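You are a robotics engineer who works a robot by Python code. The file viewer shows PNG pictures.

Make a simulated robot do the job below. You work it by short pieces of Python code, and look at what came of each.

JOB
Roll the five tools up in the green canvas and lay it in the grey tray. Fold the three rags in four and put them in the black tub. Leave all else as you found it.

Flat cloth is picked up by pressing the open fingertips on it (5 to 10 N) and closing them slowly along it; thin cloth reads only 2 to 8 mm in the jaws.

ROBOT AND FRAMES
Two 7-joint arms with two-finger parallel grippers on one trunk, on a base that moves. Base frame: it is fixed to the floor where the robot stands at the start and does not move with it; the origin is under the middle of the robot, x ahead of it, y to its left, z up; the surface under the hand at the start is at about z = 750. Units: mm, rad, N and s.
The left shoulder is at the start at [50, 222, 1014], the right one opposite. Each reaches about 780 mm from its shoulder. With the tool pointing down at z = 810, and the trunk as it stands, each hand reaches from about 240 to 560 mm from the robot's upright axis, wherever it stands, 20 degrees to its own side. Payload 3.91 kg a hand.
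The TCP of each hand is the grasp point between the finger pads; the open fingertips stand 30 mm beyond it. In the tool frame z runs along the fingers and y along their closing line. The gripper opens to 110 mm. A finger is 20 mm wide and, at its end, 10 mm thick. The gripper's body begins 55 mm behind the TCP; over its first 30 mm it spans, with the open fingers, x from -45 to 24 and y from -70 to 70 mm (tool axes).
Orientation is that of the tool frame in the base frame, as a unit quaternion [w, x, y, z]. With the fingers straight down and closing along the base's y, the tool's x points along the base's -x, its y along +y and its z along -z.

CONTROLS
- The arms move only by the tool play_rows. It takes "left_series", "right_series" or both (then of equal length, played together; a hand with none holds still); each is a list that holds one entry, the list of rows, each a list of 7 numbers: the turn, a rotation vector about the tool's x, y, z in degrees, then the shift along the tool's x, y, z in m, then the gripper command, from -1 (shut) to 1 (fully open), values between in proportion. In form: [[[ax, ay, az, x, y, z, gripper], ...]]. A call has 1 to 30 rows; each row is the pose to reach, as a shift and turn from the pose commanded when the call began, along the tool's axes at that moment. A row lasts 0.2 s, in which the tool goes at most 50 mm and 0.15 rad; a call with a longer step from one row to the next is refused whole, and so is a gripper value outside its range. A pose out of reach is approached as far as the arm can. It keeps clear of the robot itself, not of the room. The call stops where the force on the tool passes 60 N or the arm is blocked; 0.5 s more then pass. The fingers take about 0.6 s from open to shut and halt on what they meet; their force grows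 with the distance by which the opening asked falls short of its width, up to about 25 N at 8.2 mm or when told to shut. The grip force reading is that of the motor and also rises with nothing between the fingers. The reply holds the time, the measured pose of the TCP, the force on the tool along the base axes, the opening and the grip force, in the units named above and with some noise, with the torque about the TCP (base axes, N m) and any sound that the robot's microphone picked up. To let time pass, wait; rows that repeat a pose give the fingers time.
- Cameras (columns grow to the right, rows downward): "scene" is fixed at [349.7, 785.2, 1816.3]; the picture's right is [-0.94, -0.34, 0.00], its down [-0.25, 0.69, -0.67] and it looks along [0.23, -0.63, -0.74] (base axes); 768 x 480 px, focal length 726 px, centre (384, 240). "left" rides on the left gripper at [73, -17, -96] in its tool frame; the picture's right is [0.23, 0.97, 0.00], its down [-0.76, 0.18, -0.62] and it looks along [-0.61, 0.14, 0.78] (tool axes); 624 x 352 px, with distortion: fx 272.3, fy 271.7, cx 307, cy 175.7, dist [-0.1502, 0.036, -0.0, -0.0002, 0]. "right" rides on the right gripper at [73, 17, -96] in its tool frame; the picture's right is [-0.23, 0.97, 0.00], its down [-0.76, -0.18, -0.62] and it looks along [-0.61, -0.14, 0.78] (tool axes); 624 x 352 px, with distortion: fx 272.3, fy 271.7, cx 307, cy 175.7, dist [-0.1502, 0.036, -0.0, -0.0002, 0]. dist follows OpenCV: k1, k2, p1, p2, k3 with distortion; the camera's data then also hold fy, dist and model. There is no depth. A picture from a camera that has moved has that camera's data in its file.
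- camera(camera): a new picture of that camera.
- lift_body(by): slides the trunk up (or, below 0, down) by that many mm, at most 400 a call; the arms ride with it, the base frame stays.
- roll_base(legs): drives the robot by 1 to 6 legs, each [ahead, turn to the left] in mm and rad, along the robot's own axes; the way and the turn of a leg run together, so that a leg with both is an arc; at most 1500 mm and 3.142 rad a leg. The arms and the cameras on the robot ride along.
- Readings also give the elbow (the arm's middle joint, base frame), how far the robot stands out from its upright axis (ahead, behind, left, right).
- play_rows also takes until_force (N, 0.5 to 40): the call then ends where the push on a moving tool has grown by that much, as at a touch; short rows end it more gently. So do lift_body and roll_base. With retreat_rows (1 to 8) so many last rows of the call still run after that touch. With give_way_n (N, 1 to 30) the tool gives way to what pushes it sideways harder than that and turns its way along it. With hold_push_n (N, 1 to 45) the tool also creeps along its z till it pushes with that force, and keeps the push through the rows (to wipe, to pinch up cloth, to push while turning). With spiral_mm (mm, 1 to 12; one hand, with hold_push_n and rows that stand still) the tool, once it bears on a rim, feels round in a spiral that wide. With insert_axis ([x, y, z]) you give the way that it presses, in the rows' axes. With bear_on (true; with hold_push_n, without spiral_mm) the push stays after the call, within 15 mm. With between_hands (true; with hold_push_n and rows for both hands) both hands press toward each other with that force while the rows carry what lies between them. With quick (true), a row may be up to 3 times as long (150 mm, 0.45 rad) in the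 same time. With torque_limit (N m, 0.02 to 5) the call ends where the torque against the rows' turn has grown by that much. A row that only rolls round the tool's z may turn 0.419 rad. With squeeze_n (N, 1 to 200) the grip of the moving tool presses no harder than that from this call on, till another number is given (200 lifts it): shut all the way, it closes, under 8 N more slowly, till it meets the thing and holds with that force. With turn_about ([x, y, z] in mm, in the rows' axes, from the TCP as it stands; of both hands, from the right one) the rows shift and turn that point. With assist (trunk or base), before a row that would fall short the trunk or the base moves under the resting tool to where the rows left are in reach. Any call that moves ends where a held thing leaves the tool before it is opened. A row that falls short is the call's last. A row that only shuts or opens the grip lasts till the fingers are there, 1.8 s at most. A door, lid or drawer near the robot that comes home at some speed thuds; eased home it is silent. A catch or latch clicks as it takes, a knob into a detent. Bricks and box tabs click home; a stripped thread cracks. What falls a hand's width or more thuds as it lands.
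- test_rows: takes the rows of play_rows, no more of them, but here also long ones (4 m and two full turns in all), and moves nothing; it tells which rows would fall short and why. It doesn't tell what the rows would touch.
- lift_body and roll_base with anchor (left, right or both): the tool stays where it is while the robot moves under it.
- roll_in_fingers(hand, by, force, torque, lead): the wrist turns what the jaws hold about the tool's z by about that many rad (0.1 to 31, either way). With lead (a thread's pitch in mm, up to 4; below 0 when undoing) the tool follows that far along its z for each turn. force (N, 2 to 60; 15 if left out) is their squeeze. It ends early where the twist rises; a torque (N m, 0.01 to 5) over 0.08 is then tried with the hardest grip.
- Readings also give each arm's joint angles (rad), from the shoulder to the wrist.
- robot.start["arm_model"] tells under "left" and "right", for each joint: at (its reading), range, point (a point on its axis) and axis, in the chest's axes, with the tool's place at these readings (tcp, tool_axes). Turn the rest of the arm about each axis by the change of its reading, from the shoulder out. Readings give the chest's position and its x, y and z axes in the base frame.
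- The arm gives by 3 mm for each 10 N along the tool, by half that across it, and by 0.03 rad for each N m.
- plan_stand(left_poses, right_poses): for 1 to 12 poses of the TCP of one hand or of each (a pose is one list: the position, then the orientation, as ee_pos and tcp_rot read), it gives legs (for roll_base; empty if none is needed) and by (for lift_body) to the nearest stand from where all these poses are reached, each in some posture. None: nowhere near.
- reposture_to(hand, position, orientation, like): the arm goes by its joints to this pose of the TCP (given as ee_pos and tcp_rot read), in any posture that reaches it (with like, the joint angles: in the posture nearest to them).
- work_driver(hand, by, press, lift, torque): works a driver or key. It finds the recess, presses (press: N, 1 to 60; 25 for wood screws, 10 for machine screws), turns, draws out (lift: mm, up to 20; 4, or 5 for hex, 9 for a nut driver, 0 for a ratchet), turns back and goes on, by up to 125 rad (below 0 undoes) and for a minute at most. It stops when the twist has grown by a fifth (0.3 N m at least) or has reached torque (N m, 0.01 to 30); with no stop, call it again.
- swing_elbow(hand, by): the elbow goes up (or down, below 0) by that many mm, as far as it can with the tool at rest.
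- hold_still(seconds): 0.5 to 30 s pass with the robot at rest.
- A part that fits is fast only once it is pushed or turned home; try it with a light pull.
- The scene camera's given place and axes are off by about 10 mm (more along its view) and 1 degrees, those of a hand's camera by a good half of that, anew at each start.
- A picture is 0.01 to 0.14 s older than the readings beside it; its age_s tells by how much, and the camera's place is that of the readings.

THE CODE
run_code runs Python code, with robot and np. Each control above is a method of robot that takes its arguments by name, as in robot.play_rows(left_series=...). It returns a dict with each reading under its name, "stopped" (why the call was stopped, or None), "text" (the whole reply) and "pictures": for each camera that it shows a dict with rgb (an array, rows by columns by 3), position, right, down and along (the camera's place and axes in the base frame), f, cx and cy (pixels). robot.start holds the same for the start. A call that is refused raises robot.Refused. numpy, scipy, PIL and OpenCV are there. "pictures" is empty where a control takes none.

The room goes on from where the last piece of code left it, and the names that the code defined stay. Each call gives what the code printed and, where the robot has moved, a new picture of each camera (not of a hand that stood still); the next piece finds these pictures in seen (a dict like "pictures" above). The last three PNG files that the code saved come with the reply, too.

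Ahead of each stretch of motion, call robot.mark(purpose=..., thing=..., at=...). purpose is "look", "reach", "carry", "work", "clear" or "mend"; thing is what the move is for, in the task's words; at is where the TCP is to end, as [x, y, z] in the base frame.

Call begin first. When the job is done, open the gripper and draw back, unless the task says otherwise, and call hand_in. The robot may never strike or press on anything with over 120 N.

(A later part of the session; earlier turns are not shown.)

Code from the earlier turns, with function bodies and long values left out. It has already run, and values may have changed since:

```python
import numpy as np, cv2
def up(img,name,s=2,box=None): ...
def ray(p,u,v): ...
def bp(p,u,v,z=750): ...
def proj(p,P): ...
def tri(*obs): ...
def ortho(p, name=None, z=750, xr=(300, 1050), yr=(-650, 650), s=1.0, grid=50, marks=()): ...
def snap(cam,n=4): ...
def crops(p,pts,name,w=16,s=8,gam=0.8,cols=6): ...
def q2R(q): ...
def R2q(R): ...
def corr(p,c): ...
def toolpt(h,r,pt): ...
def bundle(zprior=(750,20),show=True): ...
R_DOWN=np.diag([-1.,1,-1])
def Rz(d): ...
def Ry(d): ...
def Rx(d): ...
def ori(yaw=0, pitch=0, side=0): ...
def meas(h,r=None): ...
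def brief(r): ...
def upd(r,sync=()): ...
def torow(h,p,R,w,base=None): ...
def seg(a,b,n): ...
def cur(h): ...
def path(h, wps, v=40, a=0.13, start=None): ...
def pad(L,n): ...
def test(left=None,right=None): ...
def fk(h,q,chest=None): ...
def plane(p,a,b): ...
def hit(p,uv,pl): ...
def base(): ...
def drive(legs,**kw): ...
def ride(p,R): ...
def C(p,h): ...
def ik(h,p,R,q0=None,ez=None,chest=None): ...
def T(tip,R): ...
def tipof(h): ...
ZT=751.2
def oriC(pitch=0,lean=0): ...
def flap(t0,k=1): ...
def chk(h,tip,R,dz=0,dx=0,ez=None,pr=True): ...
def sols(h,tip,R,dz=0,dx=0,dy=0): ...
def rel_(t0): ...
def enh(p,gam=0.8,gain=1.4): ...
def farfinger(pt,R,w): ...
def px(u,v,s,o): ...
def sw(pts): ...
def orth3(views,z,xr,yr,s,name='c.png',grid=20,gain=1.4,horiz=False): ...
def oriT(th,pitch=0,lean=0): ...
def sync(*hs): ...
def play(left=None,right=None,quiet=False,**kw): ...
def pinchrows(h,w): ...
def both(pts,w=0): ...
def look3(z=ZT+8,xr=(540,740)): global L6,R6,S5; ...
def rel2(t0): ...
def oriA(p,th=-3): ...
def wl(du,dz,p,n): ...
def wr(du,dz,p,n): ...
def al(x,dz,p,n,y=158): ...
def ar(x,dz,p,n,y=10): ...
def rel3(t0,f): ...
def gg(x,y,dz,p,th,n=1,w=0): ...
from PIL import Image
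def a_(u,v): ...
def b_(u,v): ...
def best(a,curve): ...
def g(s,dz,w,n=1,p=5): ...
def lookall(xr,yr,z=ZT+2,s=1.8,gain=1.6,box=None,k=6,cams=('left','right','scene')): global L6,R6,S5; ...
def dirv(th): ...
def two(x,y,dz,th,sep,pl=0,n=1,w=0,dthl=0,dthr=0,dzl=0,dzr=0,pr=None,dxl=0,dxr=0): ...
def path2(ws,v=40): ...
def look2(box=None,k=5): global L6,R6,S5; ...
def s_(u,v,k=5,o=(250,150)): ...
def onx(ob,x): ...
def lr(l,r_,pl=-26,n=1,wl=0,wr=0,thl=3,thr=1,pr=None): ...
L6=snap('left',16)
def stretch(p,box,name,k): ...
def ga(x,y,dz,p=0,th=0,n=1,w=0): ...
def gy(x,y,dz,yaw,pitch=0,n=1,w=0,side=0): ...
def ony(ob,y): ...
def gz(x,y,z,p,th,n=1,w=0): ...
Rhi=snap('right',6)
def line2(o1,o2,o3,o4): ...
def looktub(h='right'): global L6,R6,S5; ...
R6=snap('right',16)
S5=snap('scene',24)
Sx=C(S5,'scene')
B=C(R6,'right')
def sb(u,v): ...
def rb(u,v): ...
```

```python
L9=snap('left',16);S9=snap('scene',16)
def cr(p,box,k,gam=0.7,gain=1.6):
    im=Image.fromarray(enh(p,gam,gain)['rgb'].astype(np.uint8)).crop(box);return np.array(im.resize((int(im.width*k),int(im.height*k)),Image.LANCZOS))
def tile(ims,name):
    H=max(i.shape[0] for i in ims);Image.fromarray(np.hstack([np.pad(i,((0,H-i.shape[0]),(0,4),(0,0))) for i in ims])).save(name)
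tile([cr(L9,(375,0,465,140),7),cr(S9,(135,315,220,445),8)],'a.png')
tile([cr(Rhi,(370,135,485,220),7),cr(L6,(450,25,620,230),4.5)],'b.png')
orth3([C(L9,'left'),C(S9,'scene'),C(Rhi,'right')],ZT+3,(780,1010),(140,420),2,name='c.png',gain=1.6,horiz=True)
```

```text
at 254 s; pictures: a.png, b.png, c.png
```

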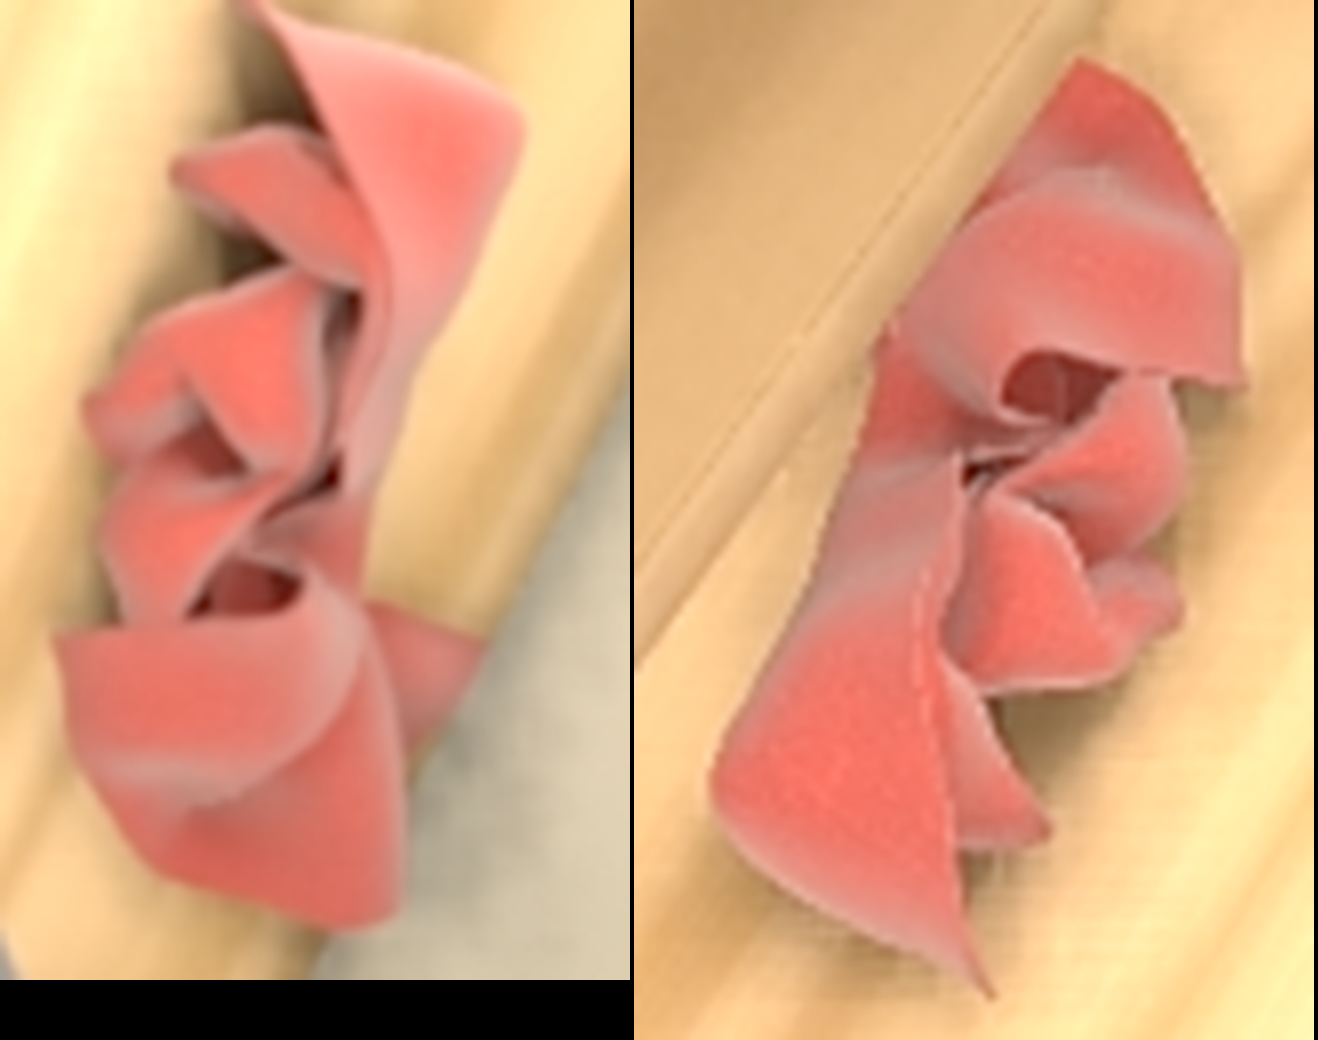

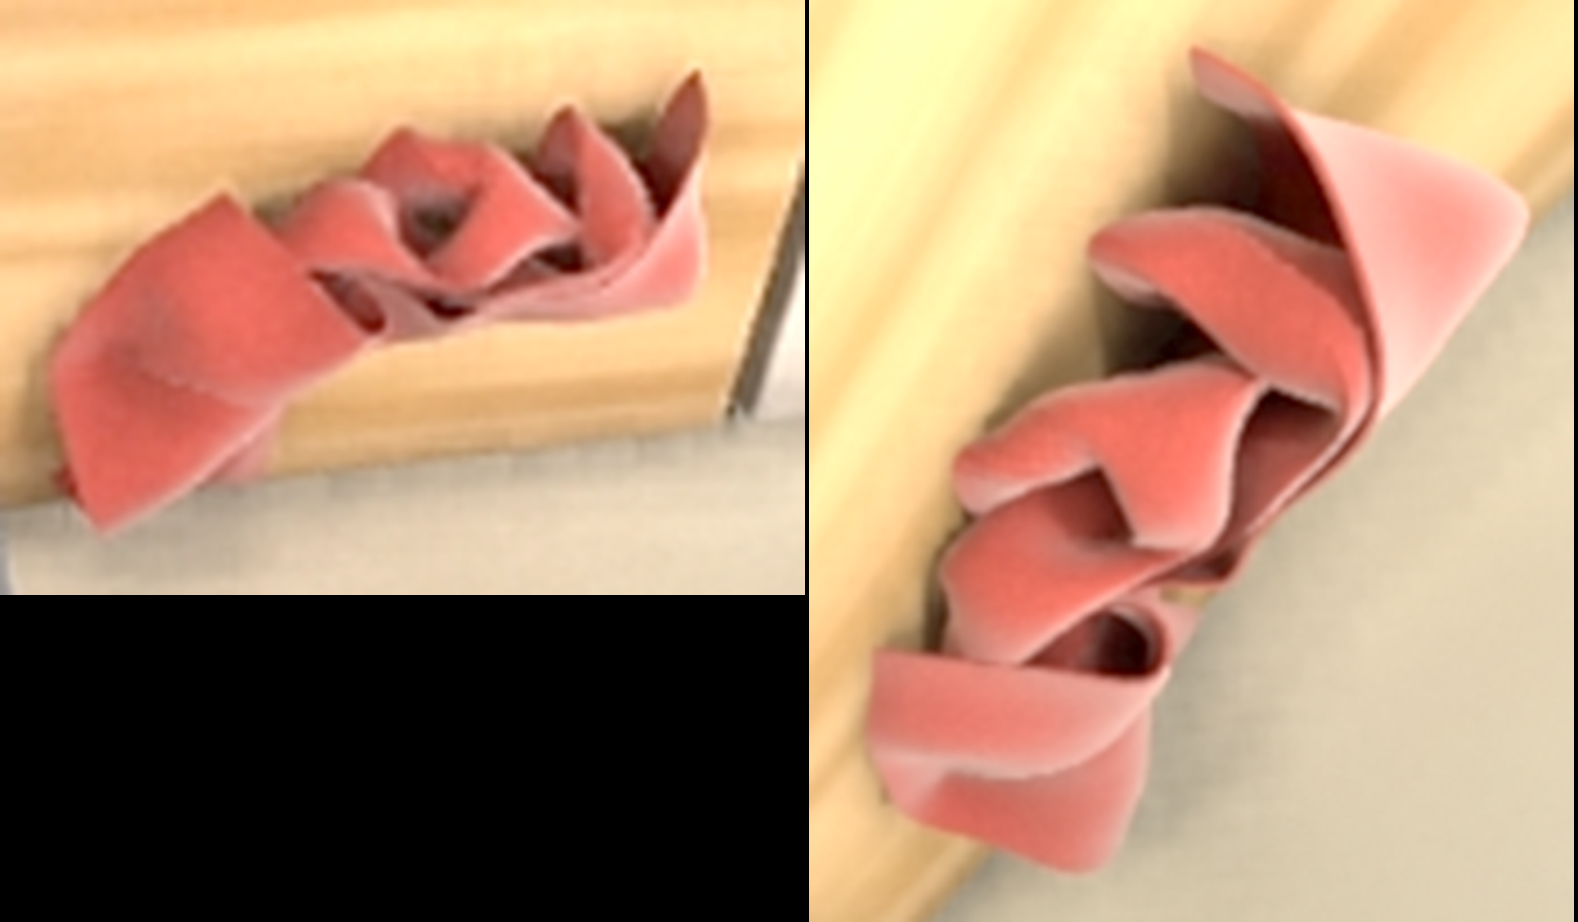

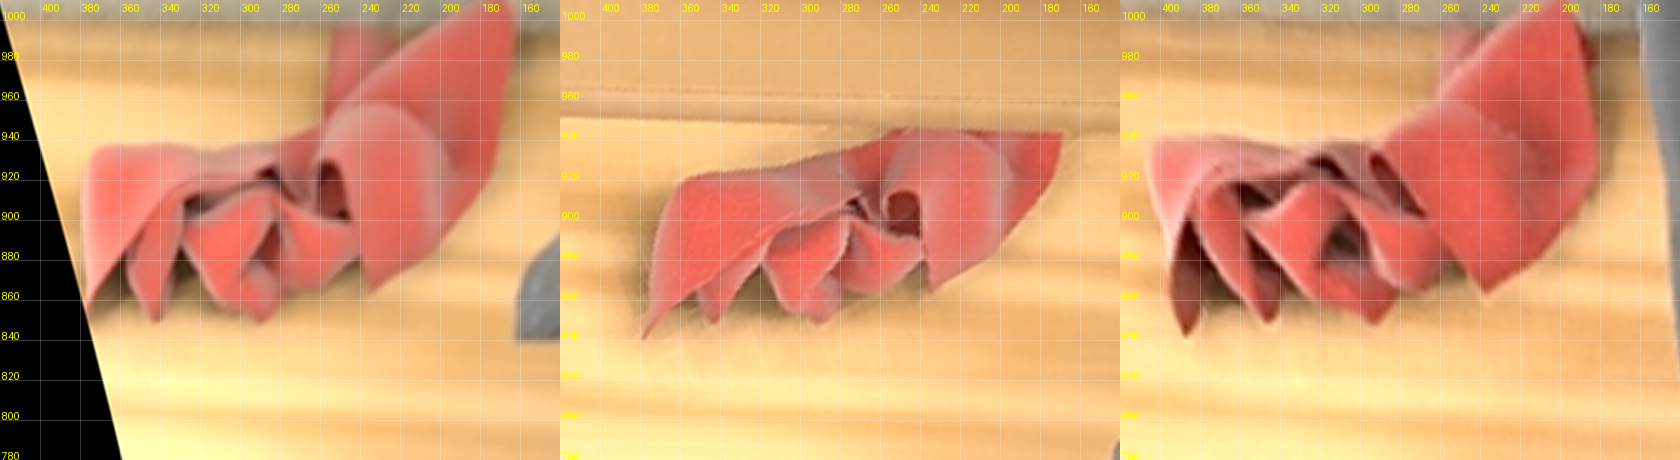

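```python
La=C(L9,'left');Sa=C(S9,'scene');Ra=C(Rhi,'right');Lb=C(L6,'left')
def la(u,v): return (La,*px(u,v,7,(375,0)))
def sa(u,v): return (Sa,*px(u-634,v,8,(135,315)))
def ra(u,v): return (Ra,*px(u,v,7,(370,135)))
def lb(u,v): return (Lb,*px(u-809,v,4.5,(450,25)))
def t3(n,*o): X,e=tri(*o);print(n,(X-[0,0,ZT]).round(1),np.round(e,1));return X
t3('P1',sa(993,998),ra(697,70),lb(1192,47));t3('P2',sa(1246,387),ra(228,192),lb(875,650),la(55,633))
t3('pleat1',sa(1050,830),ra(570,106),lb(1090,250),la(173,172))
t3('back',sa(712,780),ra(690,300),lb(1526,210),la(524,125))
def curve_tri(oa,curve,fb):
    out=[]
    for i in range(len(curve)-1):
        for t in np.linspace(0,1,21):
            p=np.array(curve[i])*(1-t)+np.array(curve[i+1])*t
            X,e=tri(oa,fb(*p));out.append((e[0],(X-[0,0,ZT]).round(1),p))
    return min(out,key=lambda o:o[0])[:2]
top_s=[(993,998),(968,940),(955,860),(940,760),(925,680),(925,610),(950,540),(960,455)]
top_r=[(697,70),(708,110),(700,160),(675,210),(650,255),(600,285),(500,300)]
for uv in [(1230,68),(1270,98),(1305,150),(1335,215),(1362,290),(1380,370)]: print('top edge',curve_tri(lb(*uv),top_r,ra),curve_tri(lb(*uv),top_s,sa))
for uv in [(1195,85),(1220,105),(1260,116)]: print('low',bp(*lb(*uv),ZT+1).round(),bp(*lb(*uv),ZT+10).round())
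for uv in [(950,950),(880,915),(800,870),(740,820)]: print('low s',bp(*sa(*uv),ZT+1).round(),bp(*sa(*uv),ZT+10).round())
for uv in [(675,105),(650,160),(645,190)]: print('low r',bp(*ra(*uv),ZT+1).round())
```

```text
P1 [836.4 381.4   8.6] [1.5 2.2 2.7]
P2 [862.1 236.4   4.6] [1.6 1.7 2.5 1.2]
pleat1 [846.6 342.7   5.8] [1.2 2.8 3.1 2.1]
back [897.2 373.5  44.5] [1.  2.8 2.9 2. ]
top edge (np.float64(0.1), array([831.1, 378.5,  18.2])) (np.float64(0.1), array([840.1, 379. ,  12.3]))
top edge (np.float64(0.1), array([832.1, 376.2,  27. ])) (np.float64(0.1), array([843. , 376.6,  20.4]))
top edge (np.float64(0.1), array([828.9, 370.9,  39.7])) (np.float64(0.0), array([846.2, 371.1,  29.5]))
top edge (np.float64(0.0), array([826.8, 363.9,  51.4])) (np.float64(0.0), array([850.8, 363.6,  38.5]))
top edge (np.float64(0.1), array([822.6, 356.2,  64.2])) (np.float64(0.0), array([856.4, 354.5,  47.7]))
top edge (np.float64(0.1), array([815.4, 348.2,  77.1])) (np.float64(0.1), array([864.1, 344. ,  55.4]))
low [850. 375. 752.] [837. 375. 761.]
low [861. 373. 752.] [847. 373. 761.]
low [874. 374. 752.] [860. 374. 761.]
low s [855. 372. 752.] [851. 375. 761.]
low s [872. 370. 752.] [868. 373. 761.]
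low s [893. 367. 752.] [889. 370. 761.]
low s [911. 361. 752.] [906. 365. 761.]
low r [856. 384. 752.]
low r [877. 379. 752.]
low r [889. 380. 752.]
at 254 s; pictures: none, as the robot has not moved
```

```python
def gp(x,y,dz,yaw,pitch,n=1,w=0,hd=0):
    R=Rz(hd)@Ry(-pitch)@Rz(yaw)@R_DOWN;return (T([x,y,ZT+dz],R),R,w,n)
WL=[gp(700,335,170,-45,30,1,36),gp(812,376,56,0,48,1,24)]
WR=[gz(650,30,1275,2,-1,1,40),gz(622,20,1215,0,0,1,40),gg(620,0,130,0,0,1,40)]
PL=path('left',WL);PR=path('right',WR);print(len(PL),len(PR))
test(left=PL+path('left',[gp(859,376,12,0,48,1,22)],start=PL[-1]),right=PR)
robot.mark(purpose='reach',thing='red rag',at=[790,376,827])
r=play(left=PL,right=PR)
L6=snap('left',6);S5=snap('scene',6)
up(enh(L6,.7,1.6)['rgb'],'c.png',2)
```

```text
14 15
every row is in reach
resync right [-1.8 -0.3  0. ]
t=257.2 stopped=None base=[270.9, 112.7, 0.003]
 left p=[789.3, 376.2, 827.2] F=[1.4, -3.8, 3.8] w=23.0 ff=0.1 el=[483.0, 553.0, 1112.0] q=[0.97, 0.91, -1.7, 1.65, 0.05, -0.73, 1.61]
 right p=[618.2, -0.3, 911.2] F=[0.5, 0.3, 0.6] w=40.5 ff=0.0 el=[590.0, -240.0, 1259.0] q=[1.74, 0.49, -2.22, 2.04, -1.7, 1.0, -0.04]
at 257 s; pictures: scene, right, left, c.png
```

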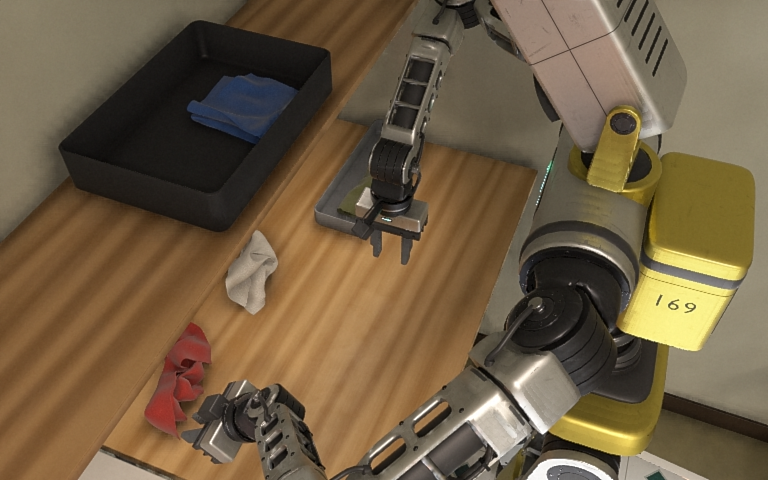

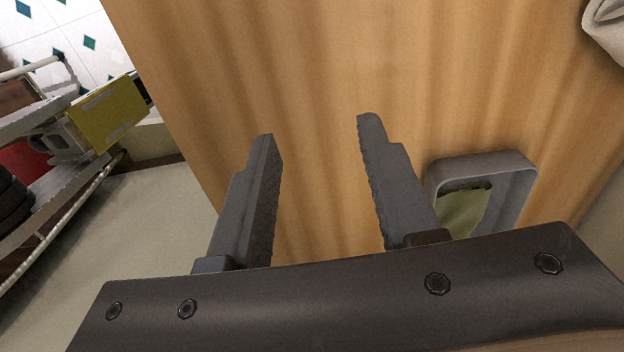

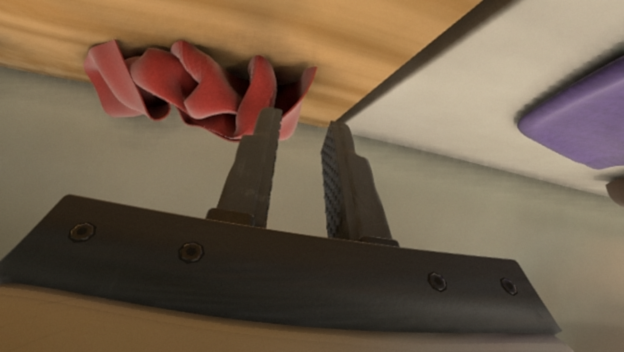

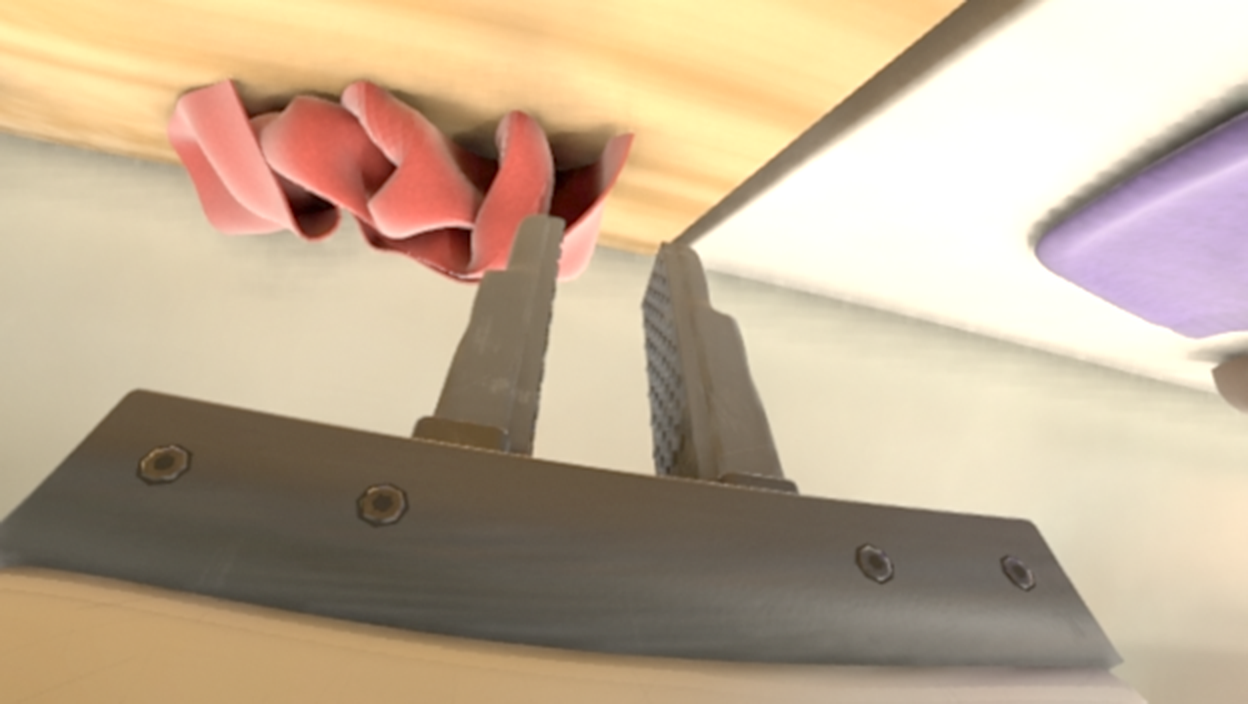

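```python
Lc=C(L6,'left')
def lc(u,v): return (Lc,*px(u,v,2,(0,0)))
t3('P1',sa(993,998),lc(633,134));t3('P1b',lb(1192,47),lc(633,134));t3('pleat',sa(1050,830),lc(518,111));t3('P2',sa(1246,387),lc(230,80))
for uv in [(626,160),(612,185),(590,212),(566,236)]: print('top',curve_tri(lc(*uv),top_s,sa))
for uv in [(612,140),(598,163),(558,172)]: print('low',bp(*lc(*uv),ZT+2).round(),onx(lc(*uv),860))
up(enh(L6,.7,1.8)['rgb'],'c.png',8,(225,45,345,150))
```

```text
P1 [838.9 380.2   6. ] [0.5 0.5]
P1b [830.8 379.8   9.7] [0. 0.]
pleat [849.5 342.1   1.5] [0.7 0.7]
P2 [865.5 234.4   0.9] [1.6 1.6]
top (np.float64(0.0), array([838.9, 379.9,  14.9]))
top (np.float64(0.1), array([842. , 377.3,  22.7]))
top (np.float64(0.0), array([845. , 372.1,  32.1]))
top (np.float64(0.0), array([848.5, 366.1,  40.4]))
low [854. 376. 753.] [860.  376.   -0.9]
low [876. 374. 753.] [860.  372.6   8.8]
low [894. 359. 753.] [860.  359.5  15.2]
at 257 s; pictures: c.png
```

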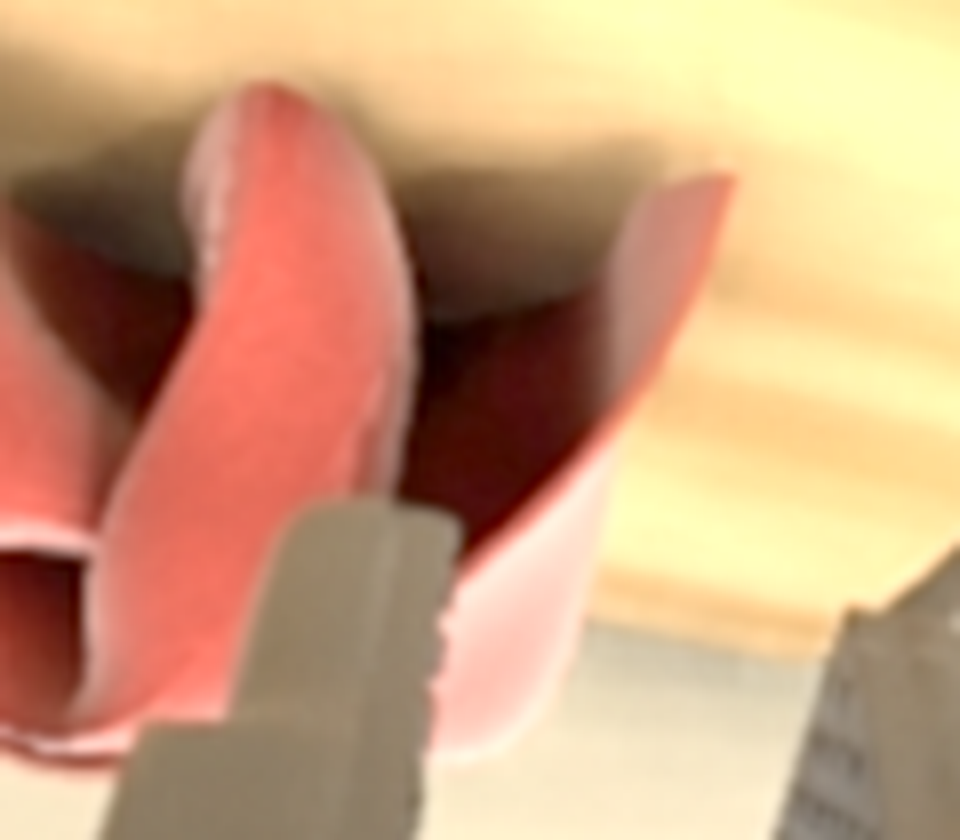

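```python
robot.mark(purpose='reach',thing='red rag',at=[835,377,783])
r=play(left=path('left',[gp(836,377,22,0,48,2,20),gp(857,377,12,0,48,2,20),gp(857,377,12,0,48,1,20),gp(857,377,12,0,48,1,0),gp(857,377,12,0,48,1,0)]))
L6=snap('left',4);S5=snap('scene',6)
tile([cr(L6,(200,30,400,220),4),cr(S5,(130,330,260,470),5.4)],'c.png')
```

```text
t=259.1 stopped=None base=[270.9, 112.7, 0.003]
 left p=[833.8, 376.9, 784.2] F=[3.0, -4.3, 4.3] w=2.0 ff=25.2 el=[508.0, 515.0, 1085.0] q=[0.93, 0.74, -1.67, 1.31, 0.05, -0.57, 1.6]
 right p=[618.4, -0.3, 911.7] F=[0.5, 0.3, 0.6] w=40.5 ff=0.1 el=[590.0, -240.0, 1260.0] q=[1.74, 0.49, -2.22, 2.04, -1.7, 1.0, -0.04]
at 259 s; pictures: scene, left, c.png
```

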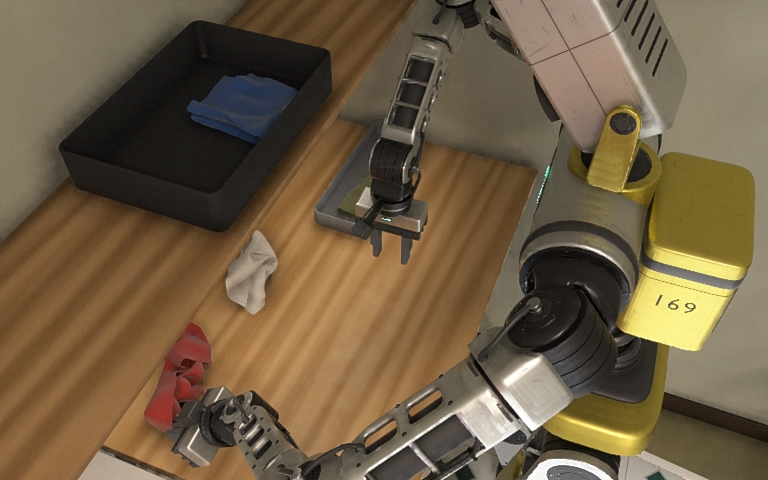

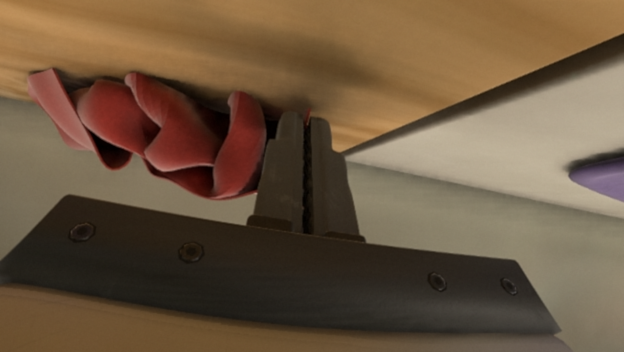

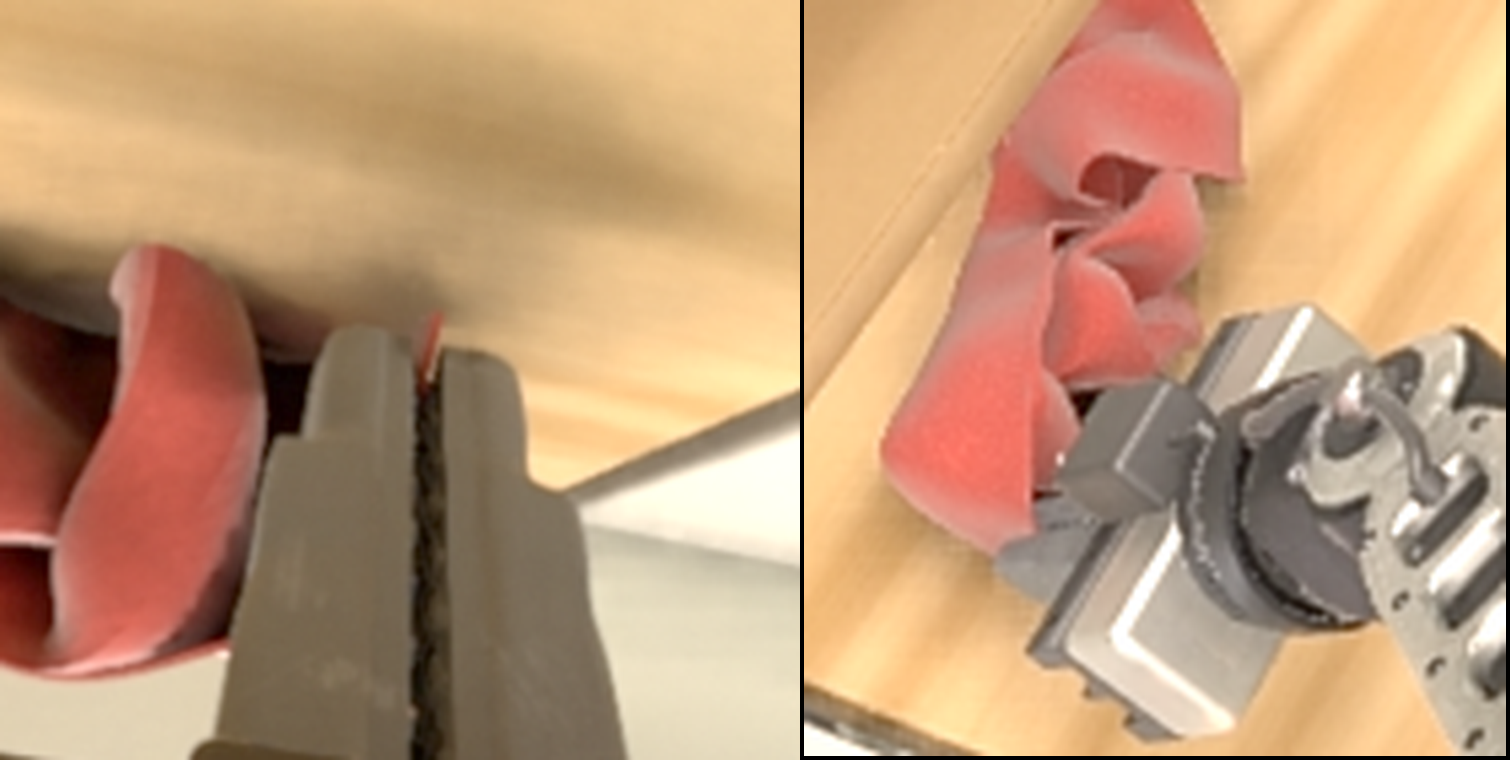

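```python
WL=[gp(835,372,26,-8,47,1,0),gp(740,345,38,-45,38,1,0),gp(620,295,32,-85,22,1,0),gp(540,255,26,-90,10,3,0)]
PL=path('left',WL);print(len(PL));test(left=PL)
robot.mark(purpose='carry',thing='red rag',at=[535,255,807])
r=play(left=PL)
lookall((480,920),(20,420),s=1.6,cams=('left','scene'))
```

```text
17
every row is in reach
t=263.0 stopped=None base=[270.9, 112.7, 0.003]
 left p=[534.3, 255.0, 807.6] F=[1.6, 0.6, 1.1] w=2.0 ff=25.1 el=[545.0, 504.0, 1134.0] q=[1.23, 0.68, -2.21, 2.19, 0.6, -1.16, 0.3]
 right p=[618.4, -0.2, 912.0] F=[1.0, -1.0, 0.8] w=40.5 ff=0.1 el=[590.0, -240.0, 1260.0] q=[1.74, 0.49, -2.22, 2.04, -1.7, 1.0, -0.04]
scene crop (122, 266, 458, 480) 3.5714285714285716
at 263 s; pictures: scene, left, a.png, b.png, c.png
```

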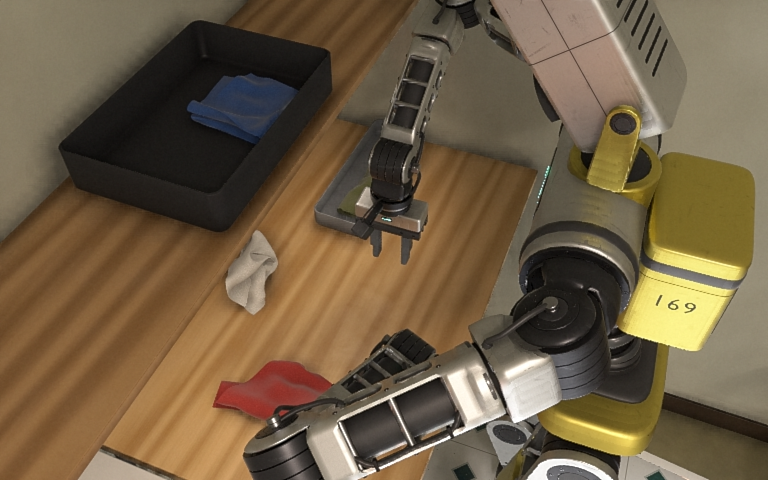

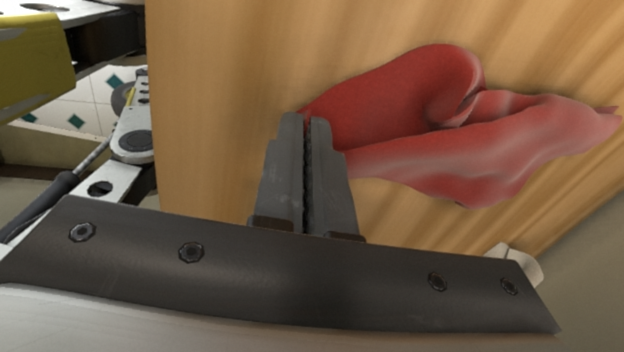

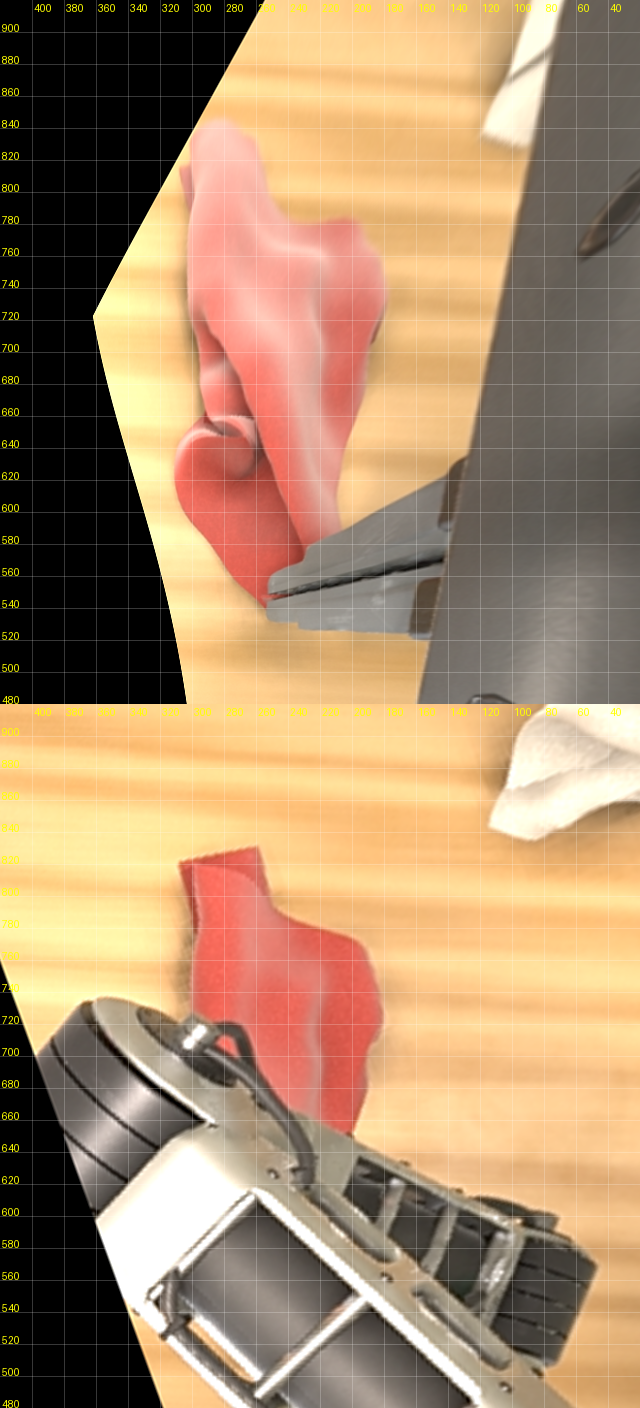

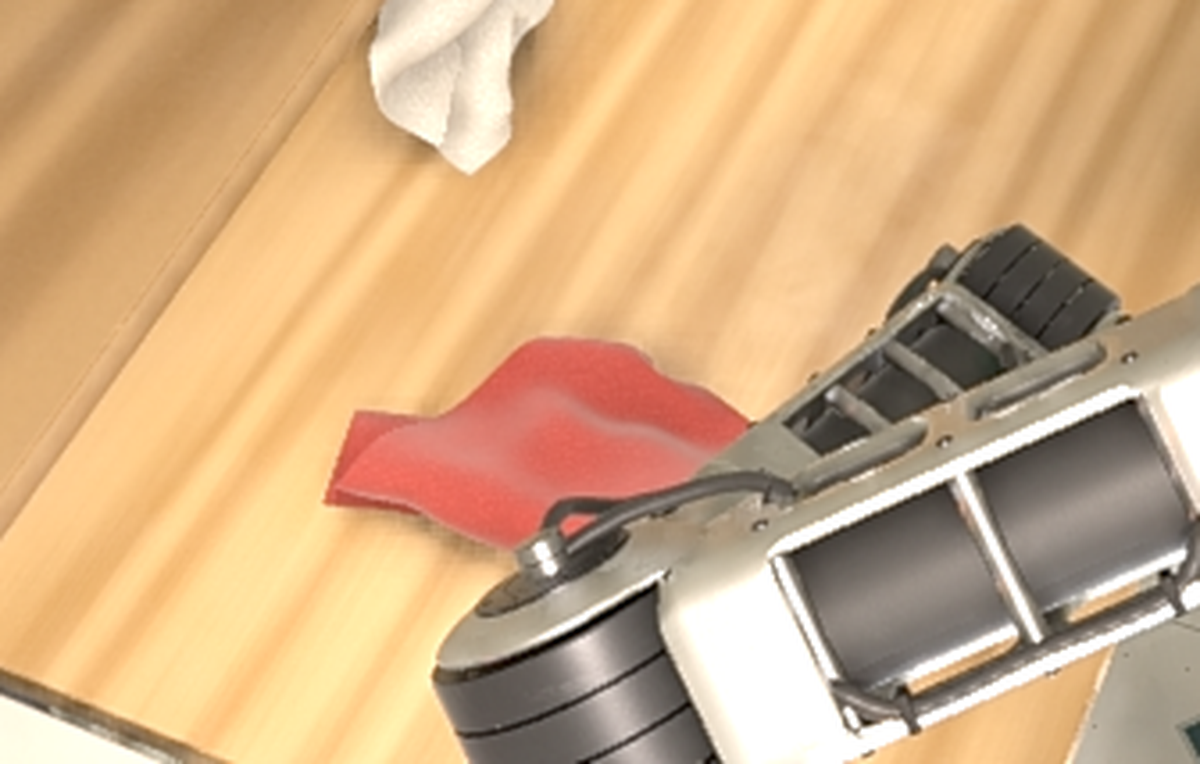

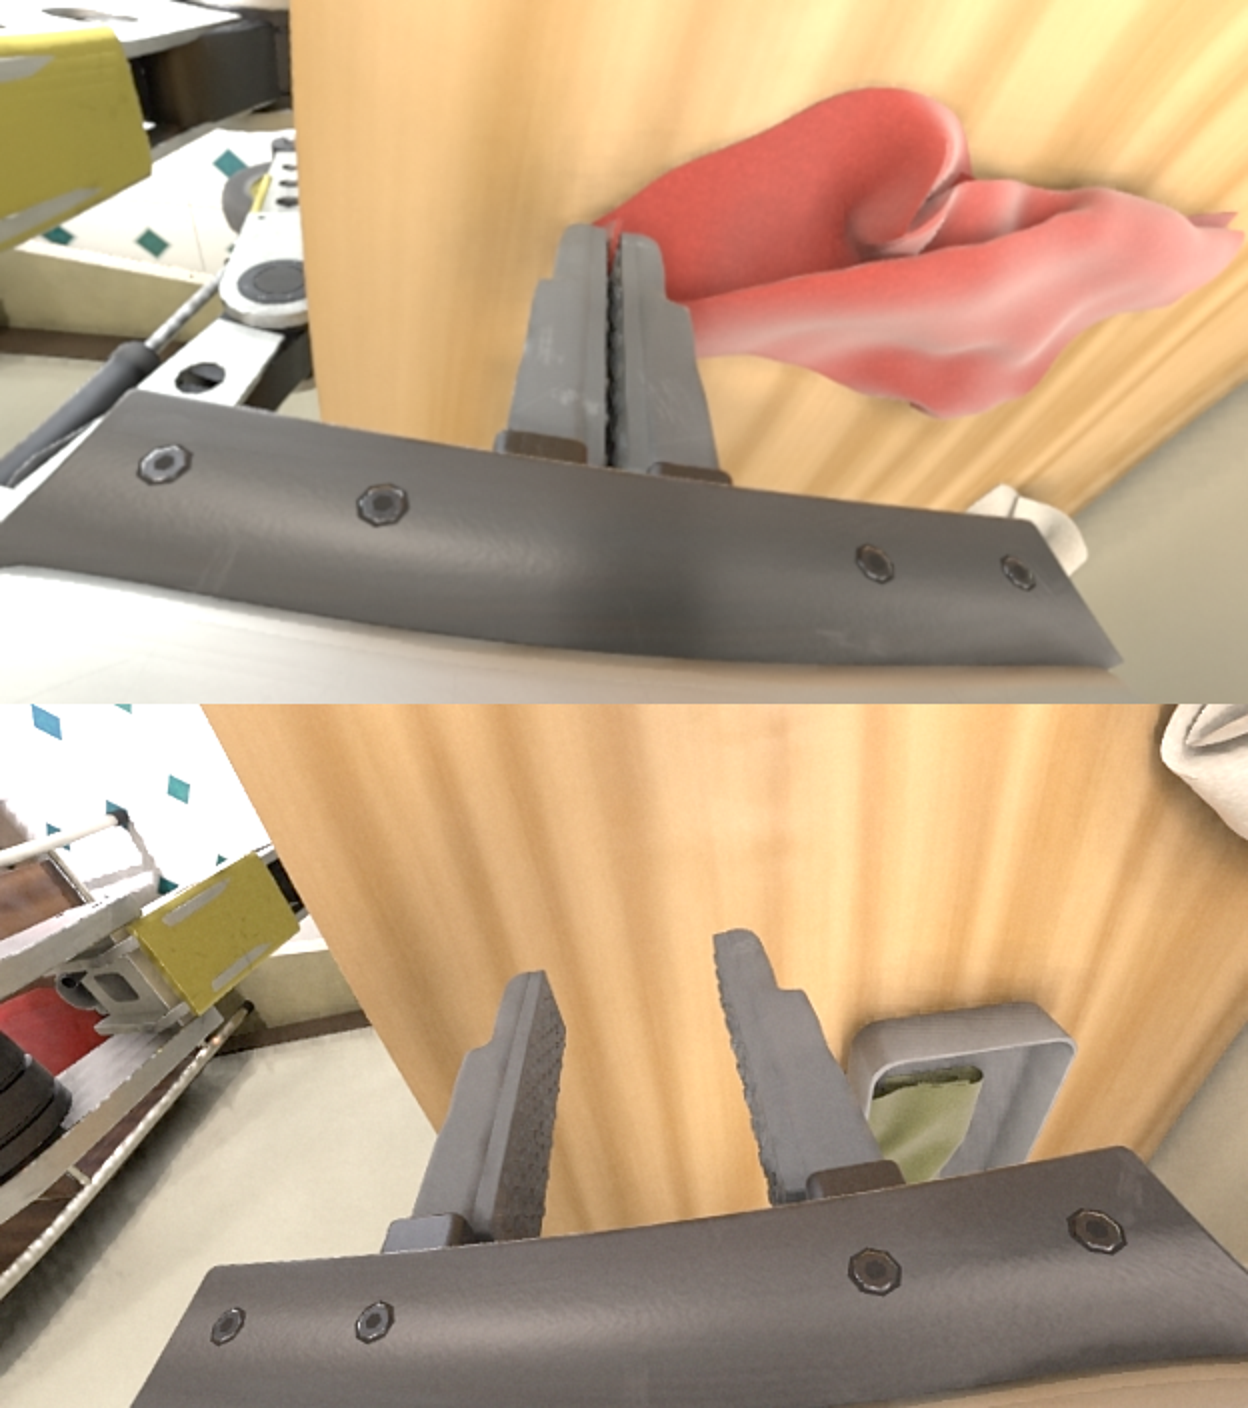

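```python
def gl(x,y,dz,lean=0,pitch=0,th=0,n=1,w=0): R=oriT(th,pitch,lean);return (T([x,y,ZT+dz],R),R,w,n)
WL=[gl(565,245,120,6,6),gl(600,200,300,18,0),gl(605,170,415,25,0,n=4)]
PL=path('left',WL);print(len(PL));test(left=PL)
robot.mark(purpose='work',thing='red rag',at=[605,157,1193])
r=play(left=PL)
look2((250,120,560,440),4)
```

```text
12
every row is in reach
t=266.0 stopped=None base=[270.9, 112.7, 0.003]
 left p=[605.5, 156.8, 1194.3] F=[0.9, 1.7, 1.2] w=2.0 ff=25.4 el=[549.0, 355.0, 1416.0] q=[2.29, 0.15, -1.83, 1.75, 2.2, -1.79, -0.14]
 right p=[618.4, -0.4, 911.6] F=[0.6, -0.4, -0.4] w=40.5 ff=0.1 el=[590.0, -240.0, 1259.0] q=[1.74, 0.49, -2.22, 2.04, -1.69, 1.0, -0.04]
at 269 s; pictures: scene, left, b.png, c.png
```

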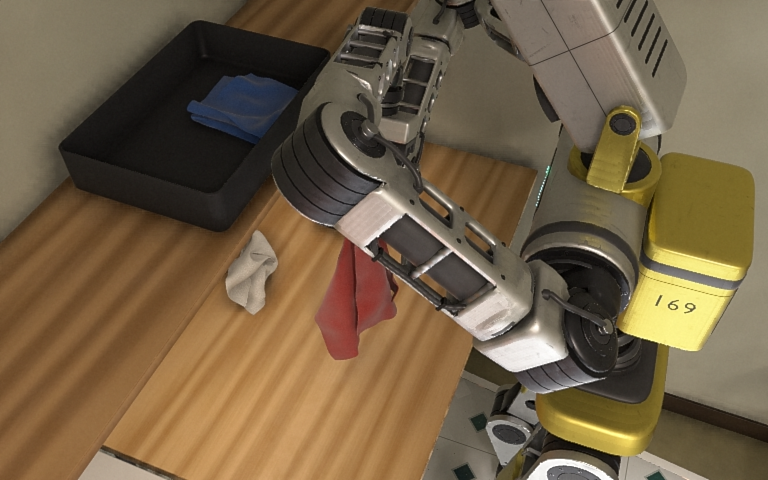

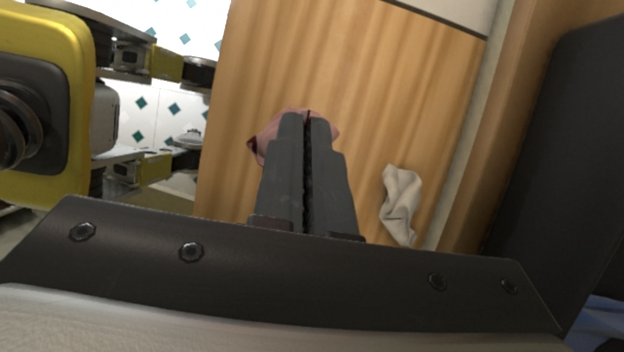

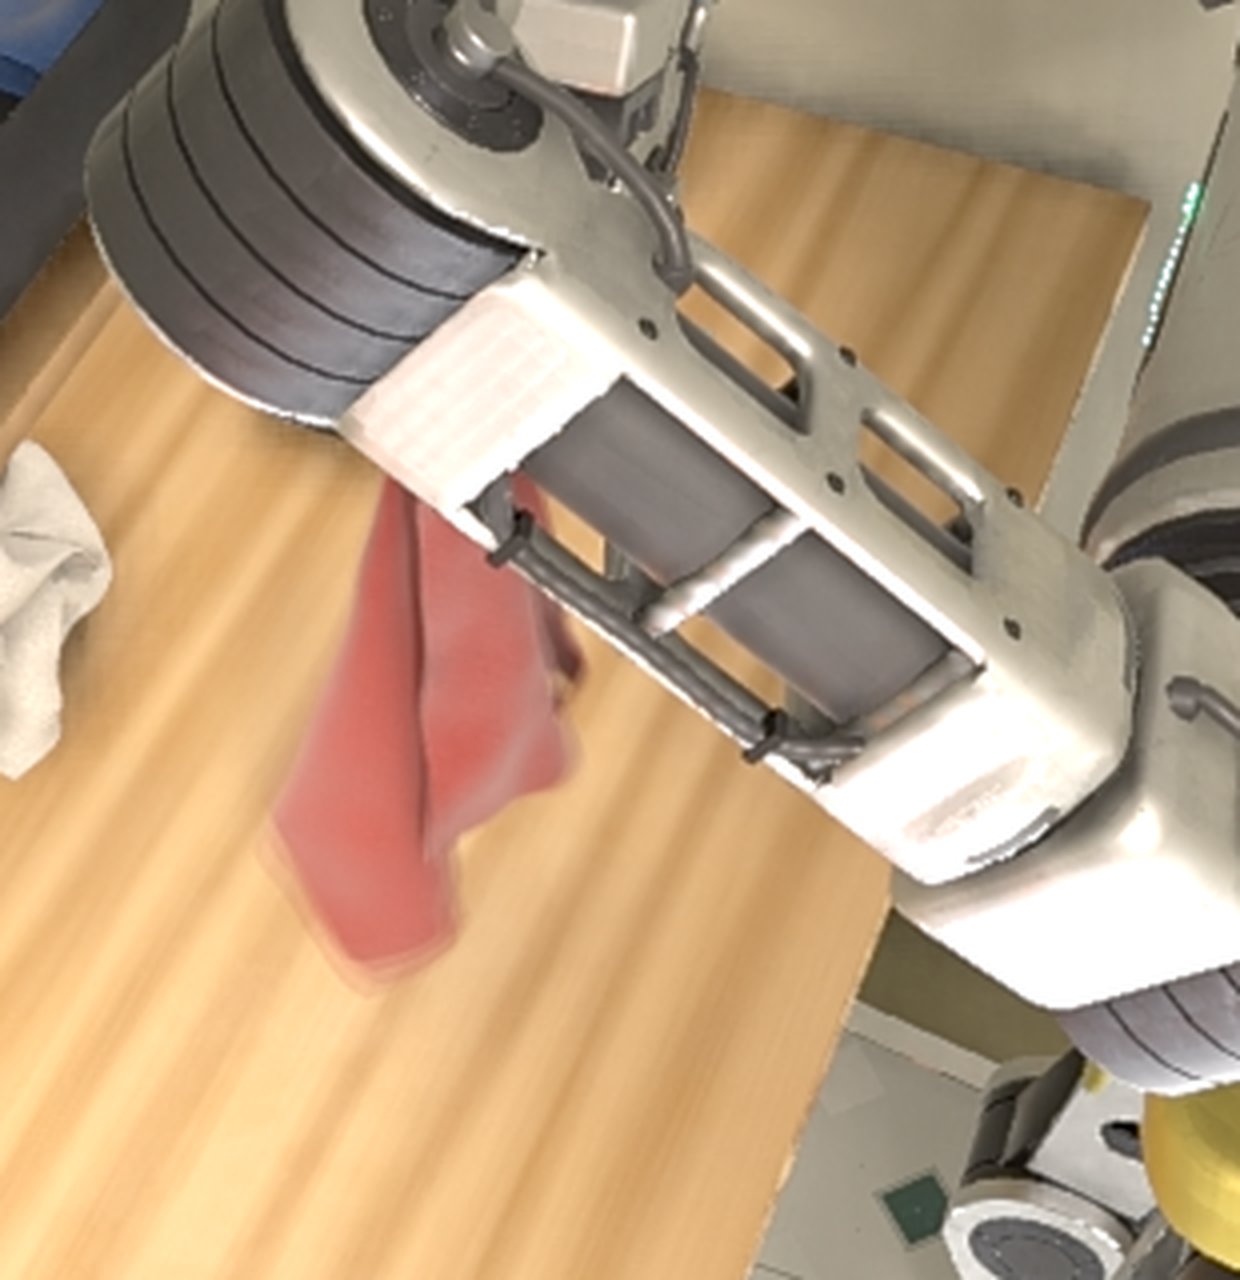

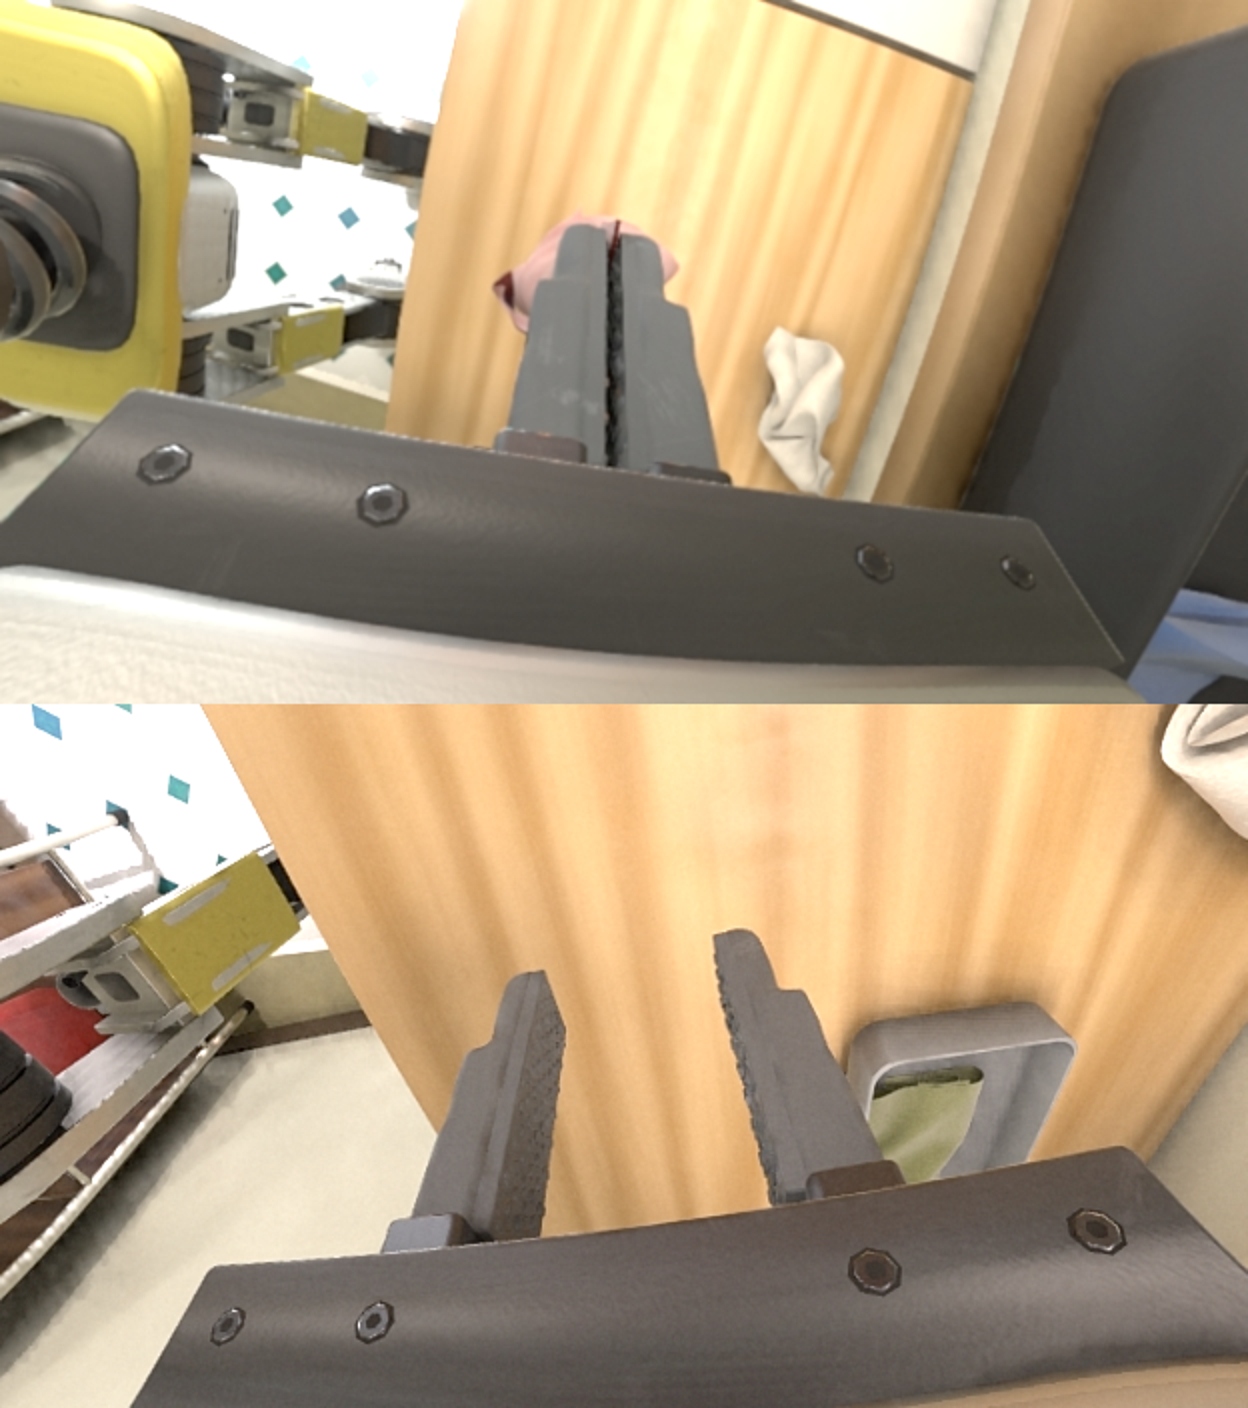

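```python
S5=snap('scene',12);L6=snap('left',8)
tile([cr(S5,(305,225,410,370),8),cr(L6,(235,90,355,190),6)],'c.png')
Sx=C(S5,'scene');print(tipof('left')-[0,0,ZT])
```

```text
[605.45859756 169.59335481 415.96462901]
at 269 s; pictures: c.png
```

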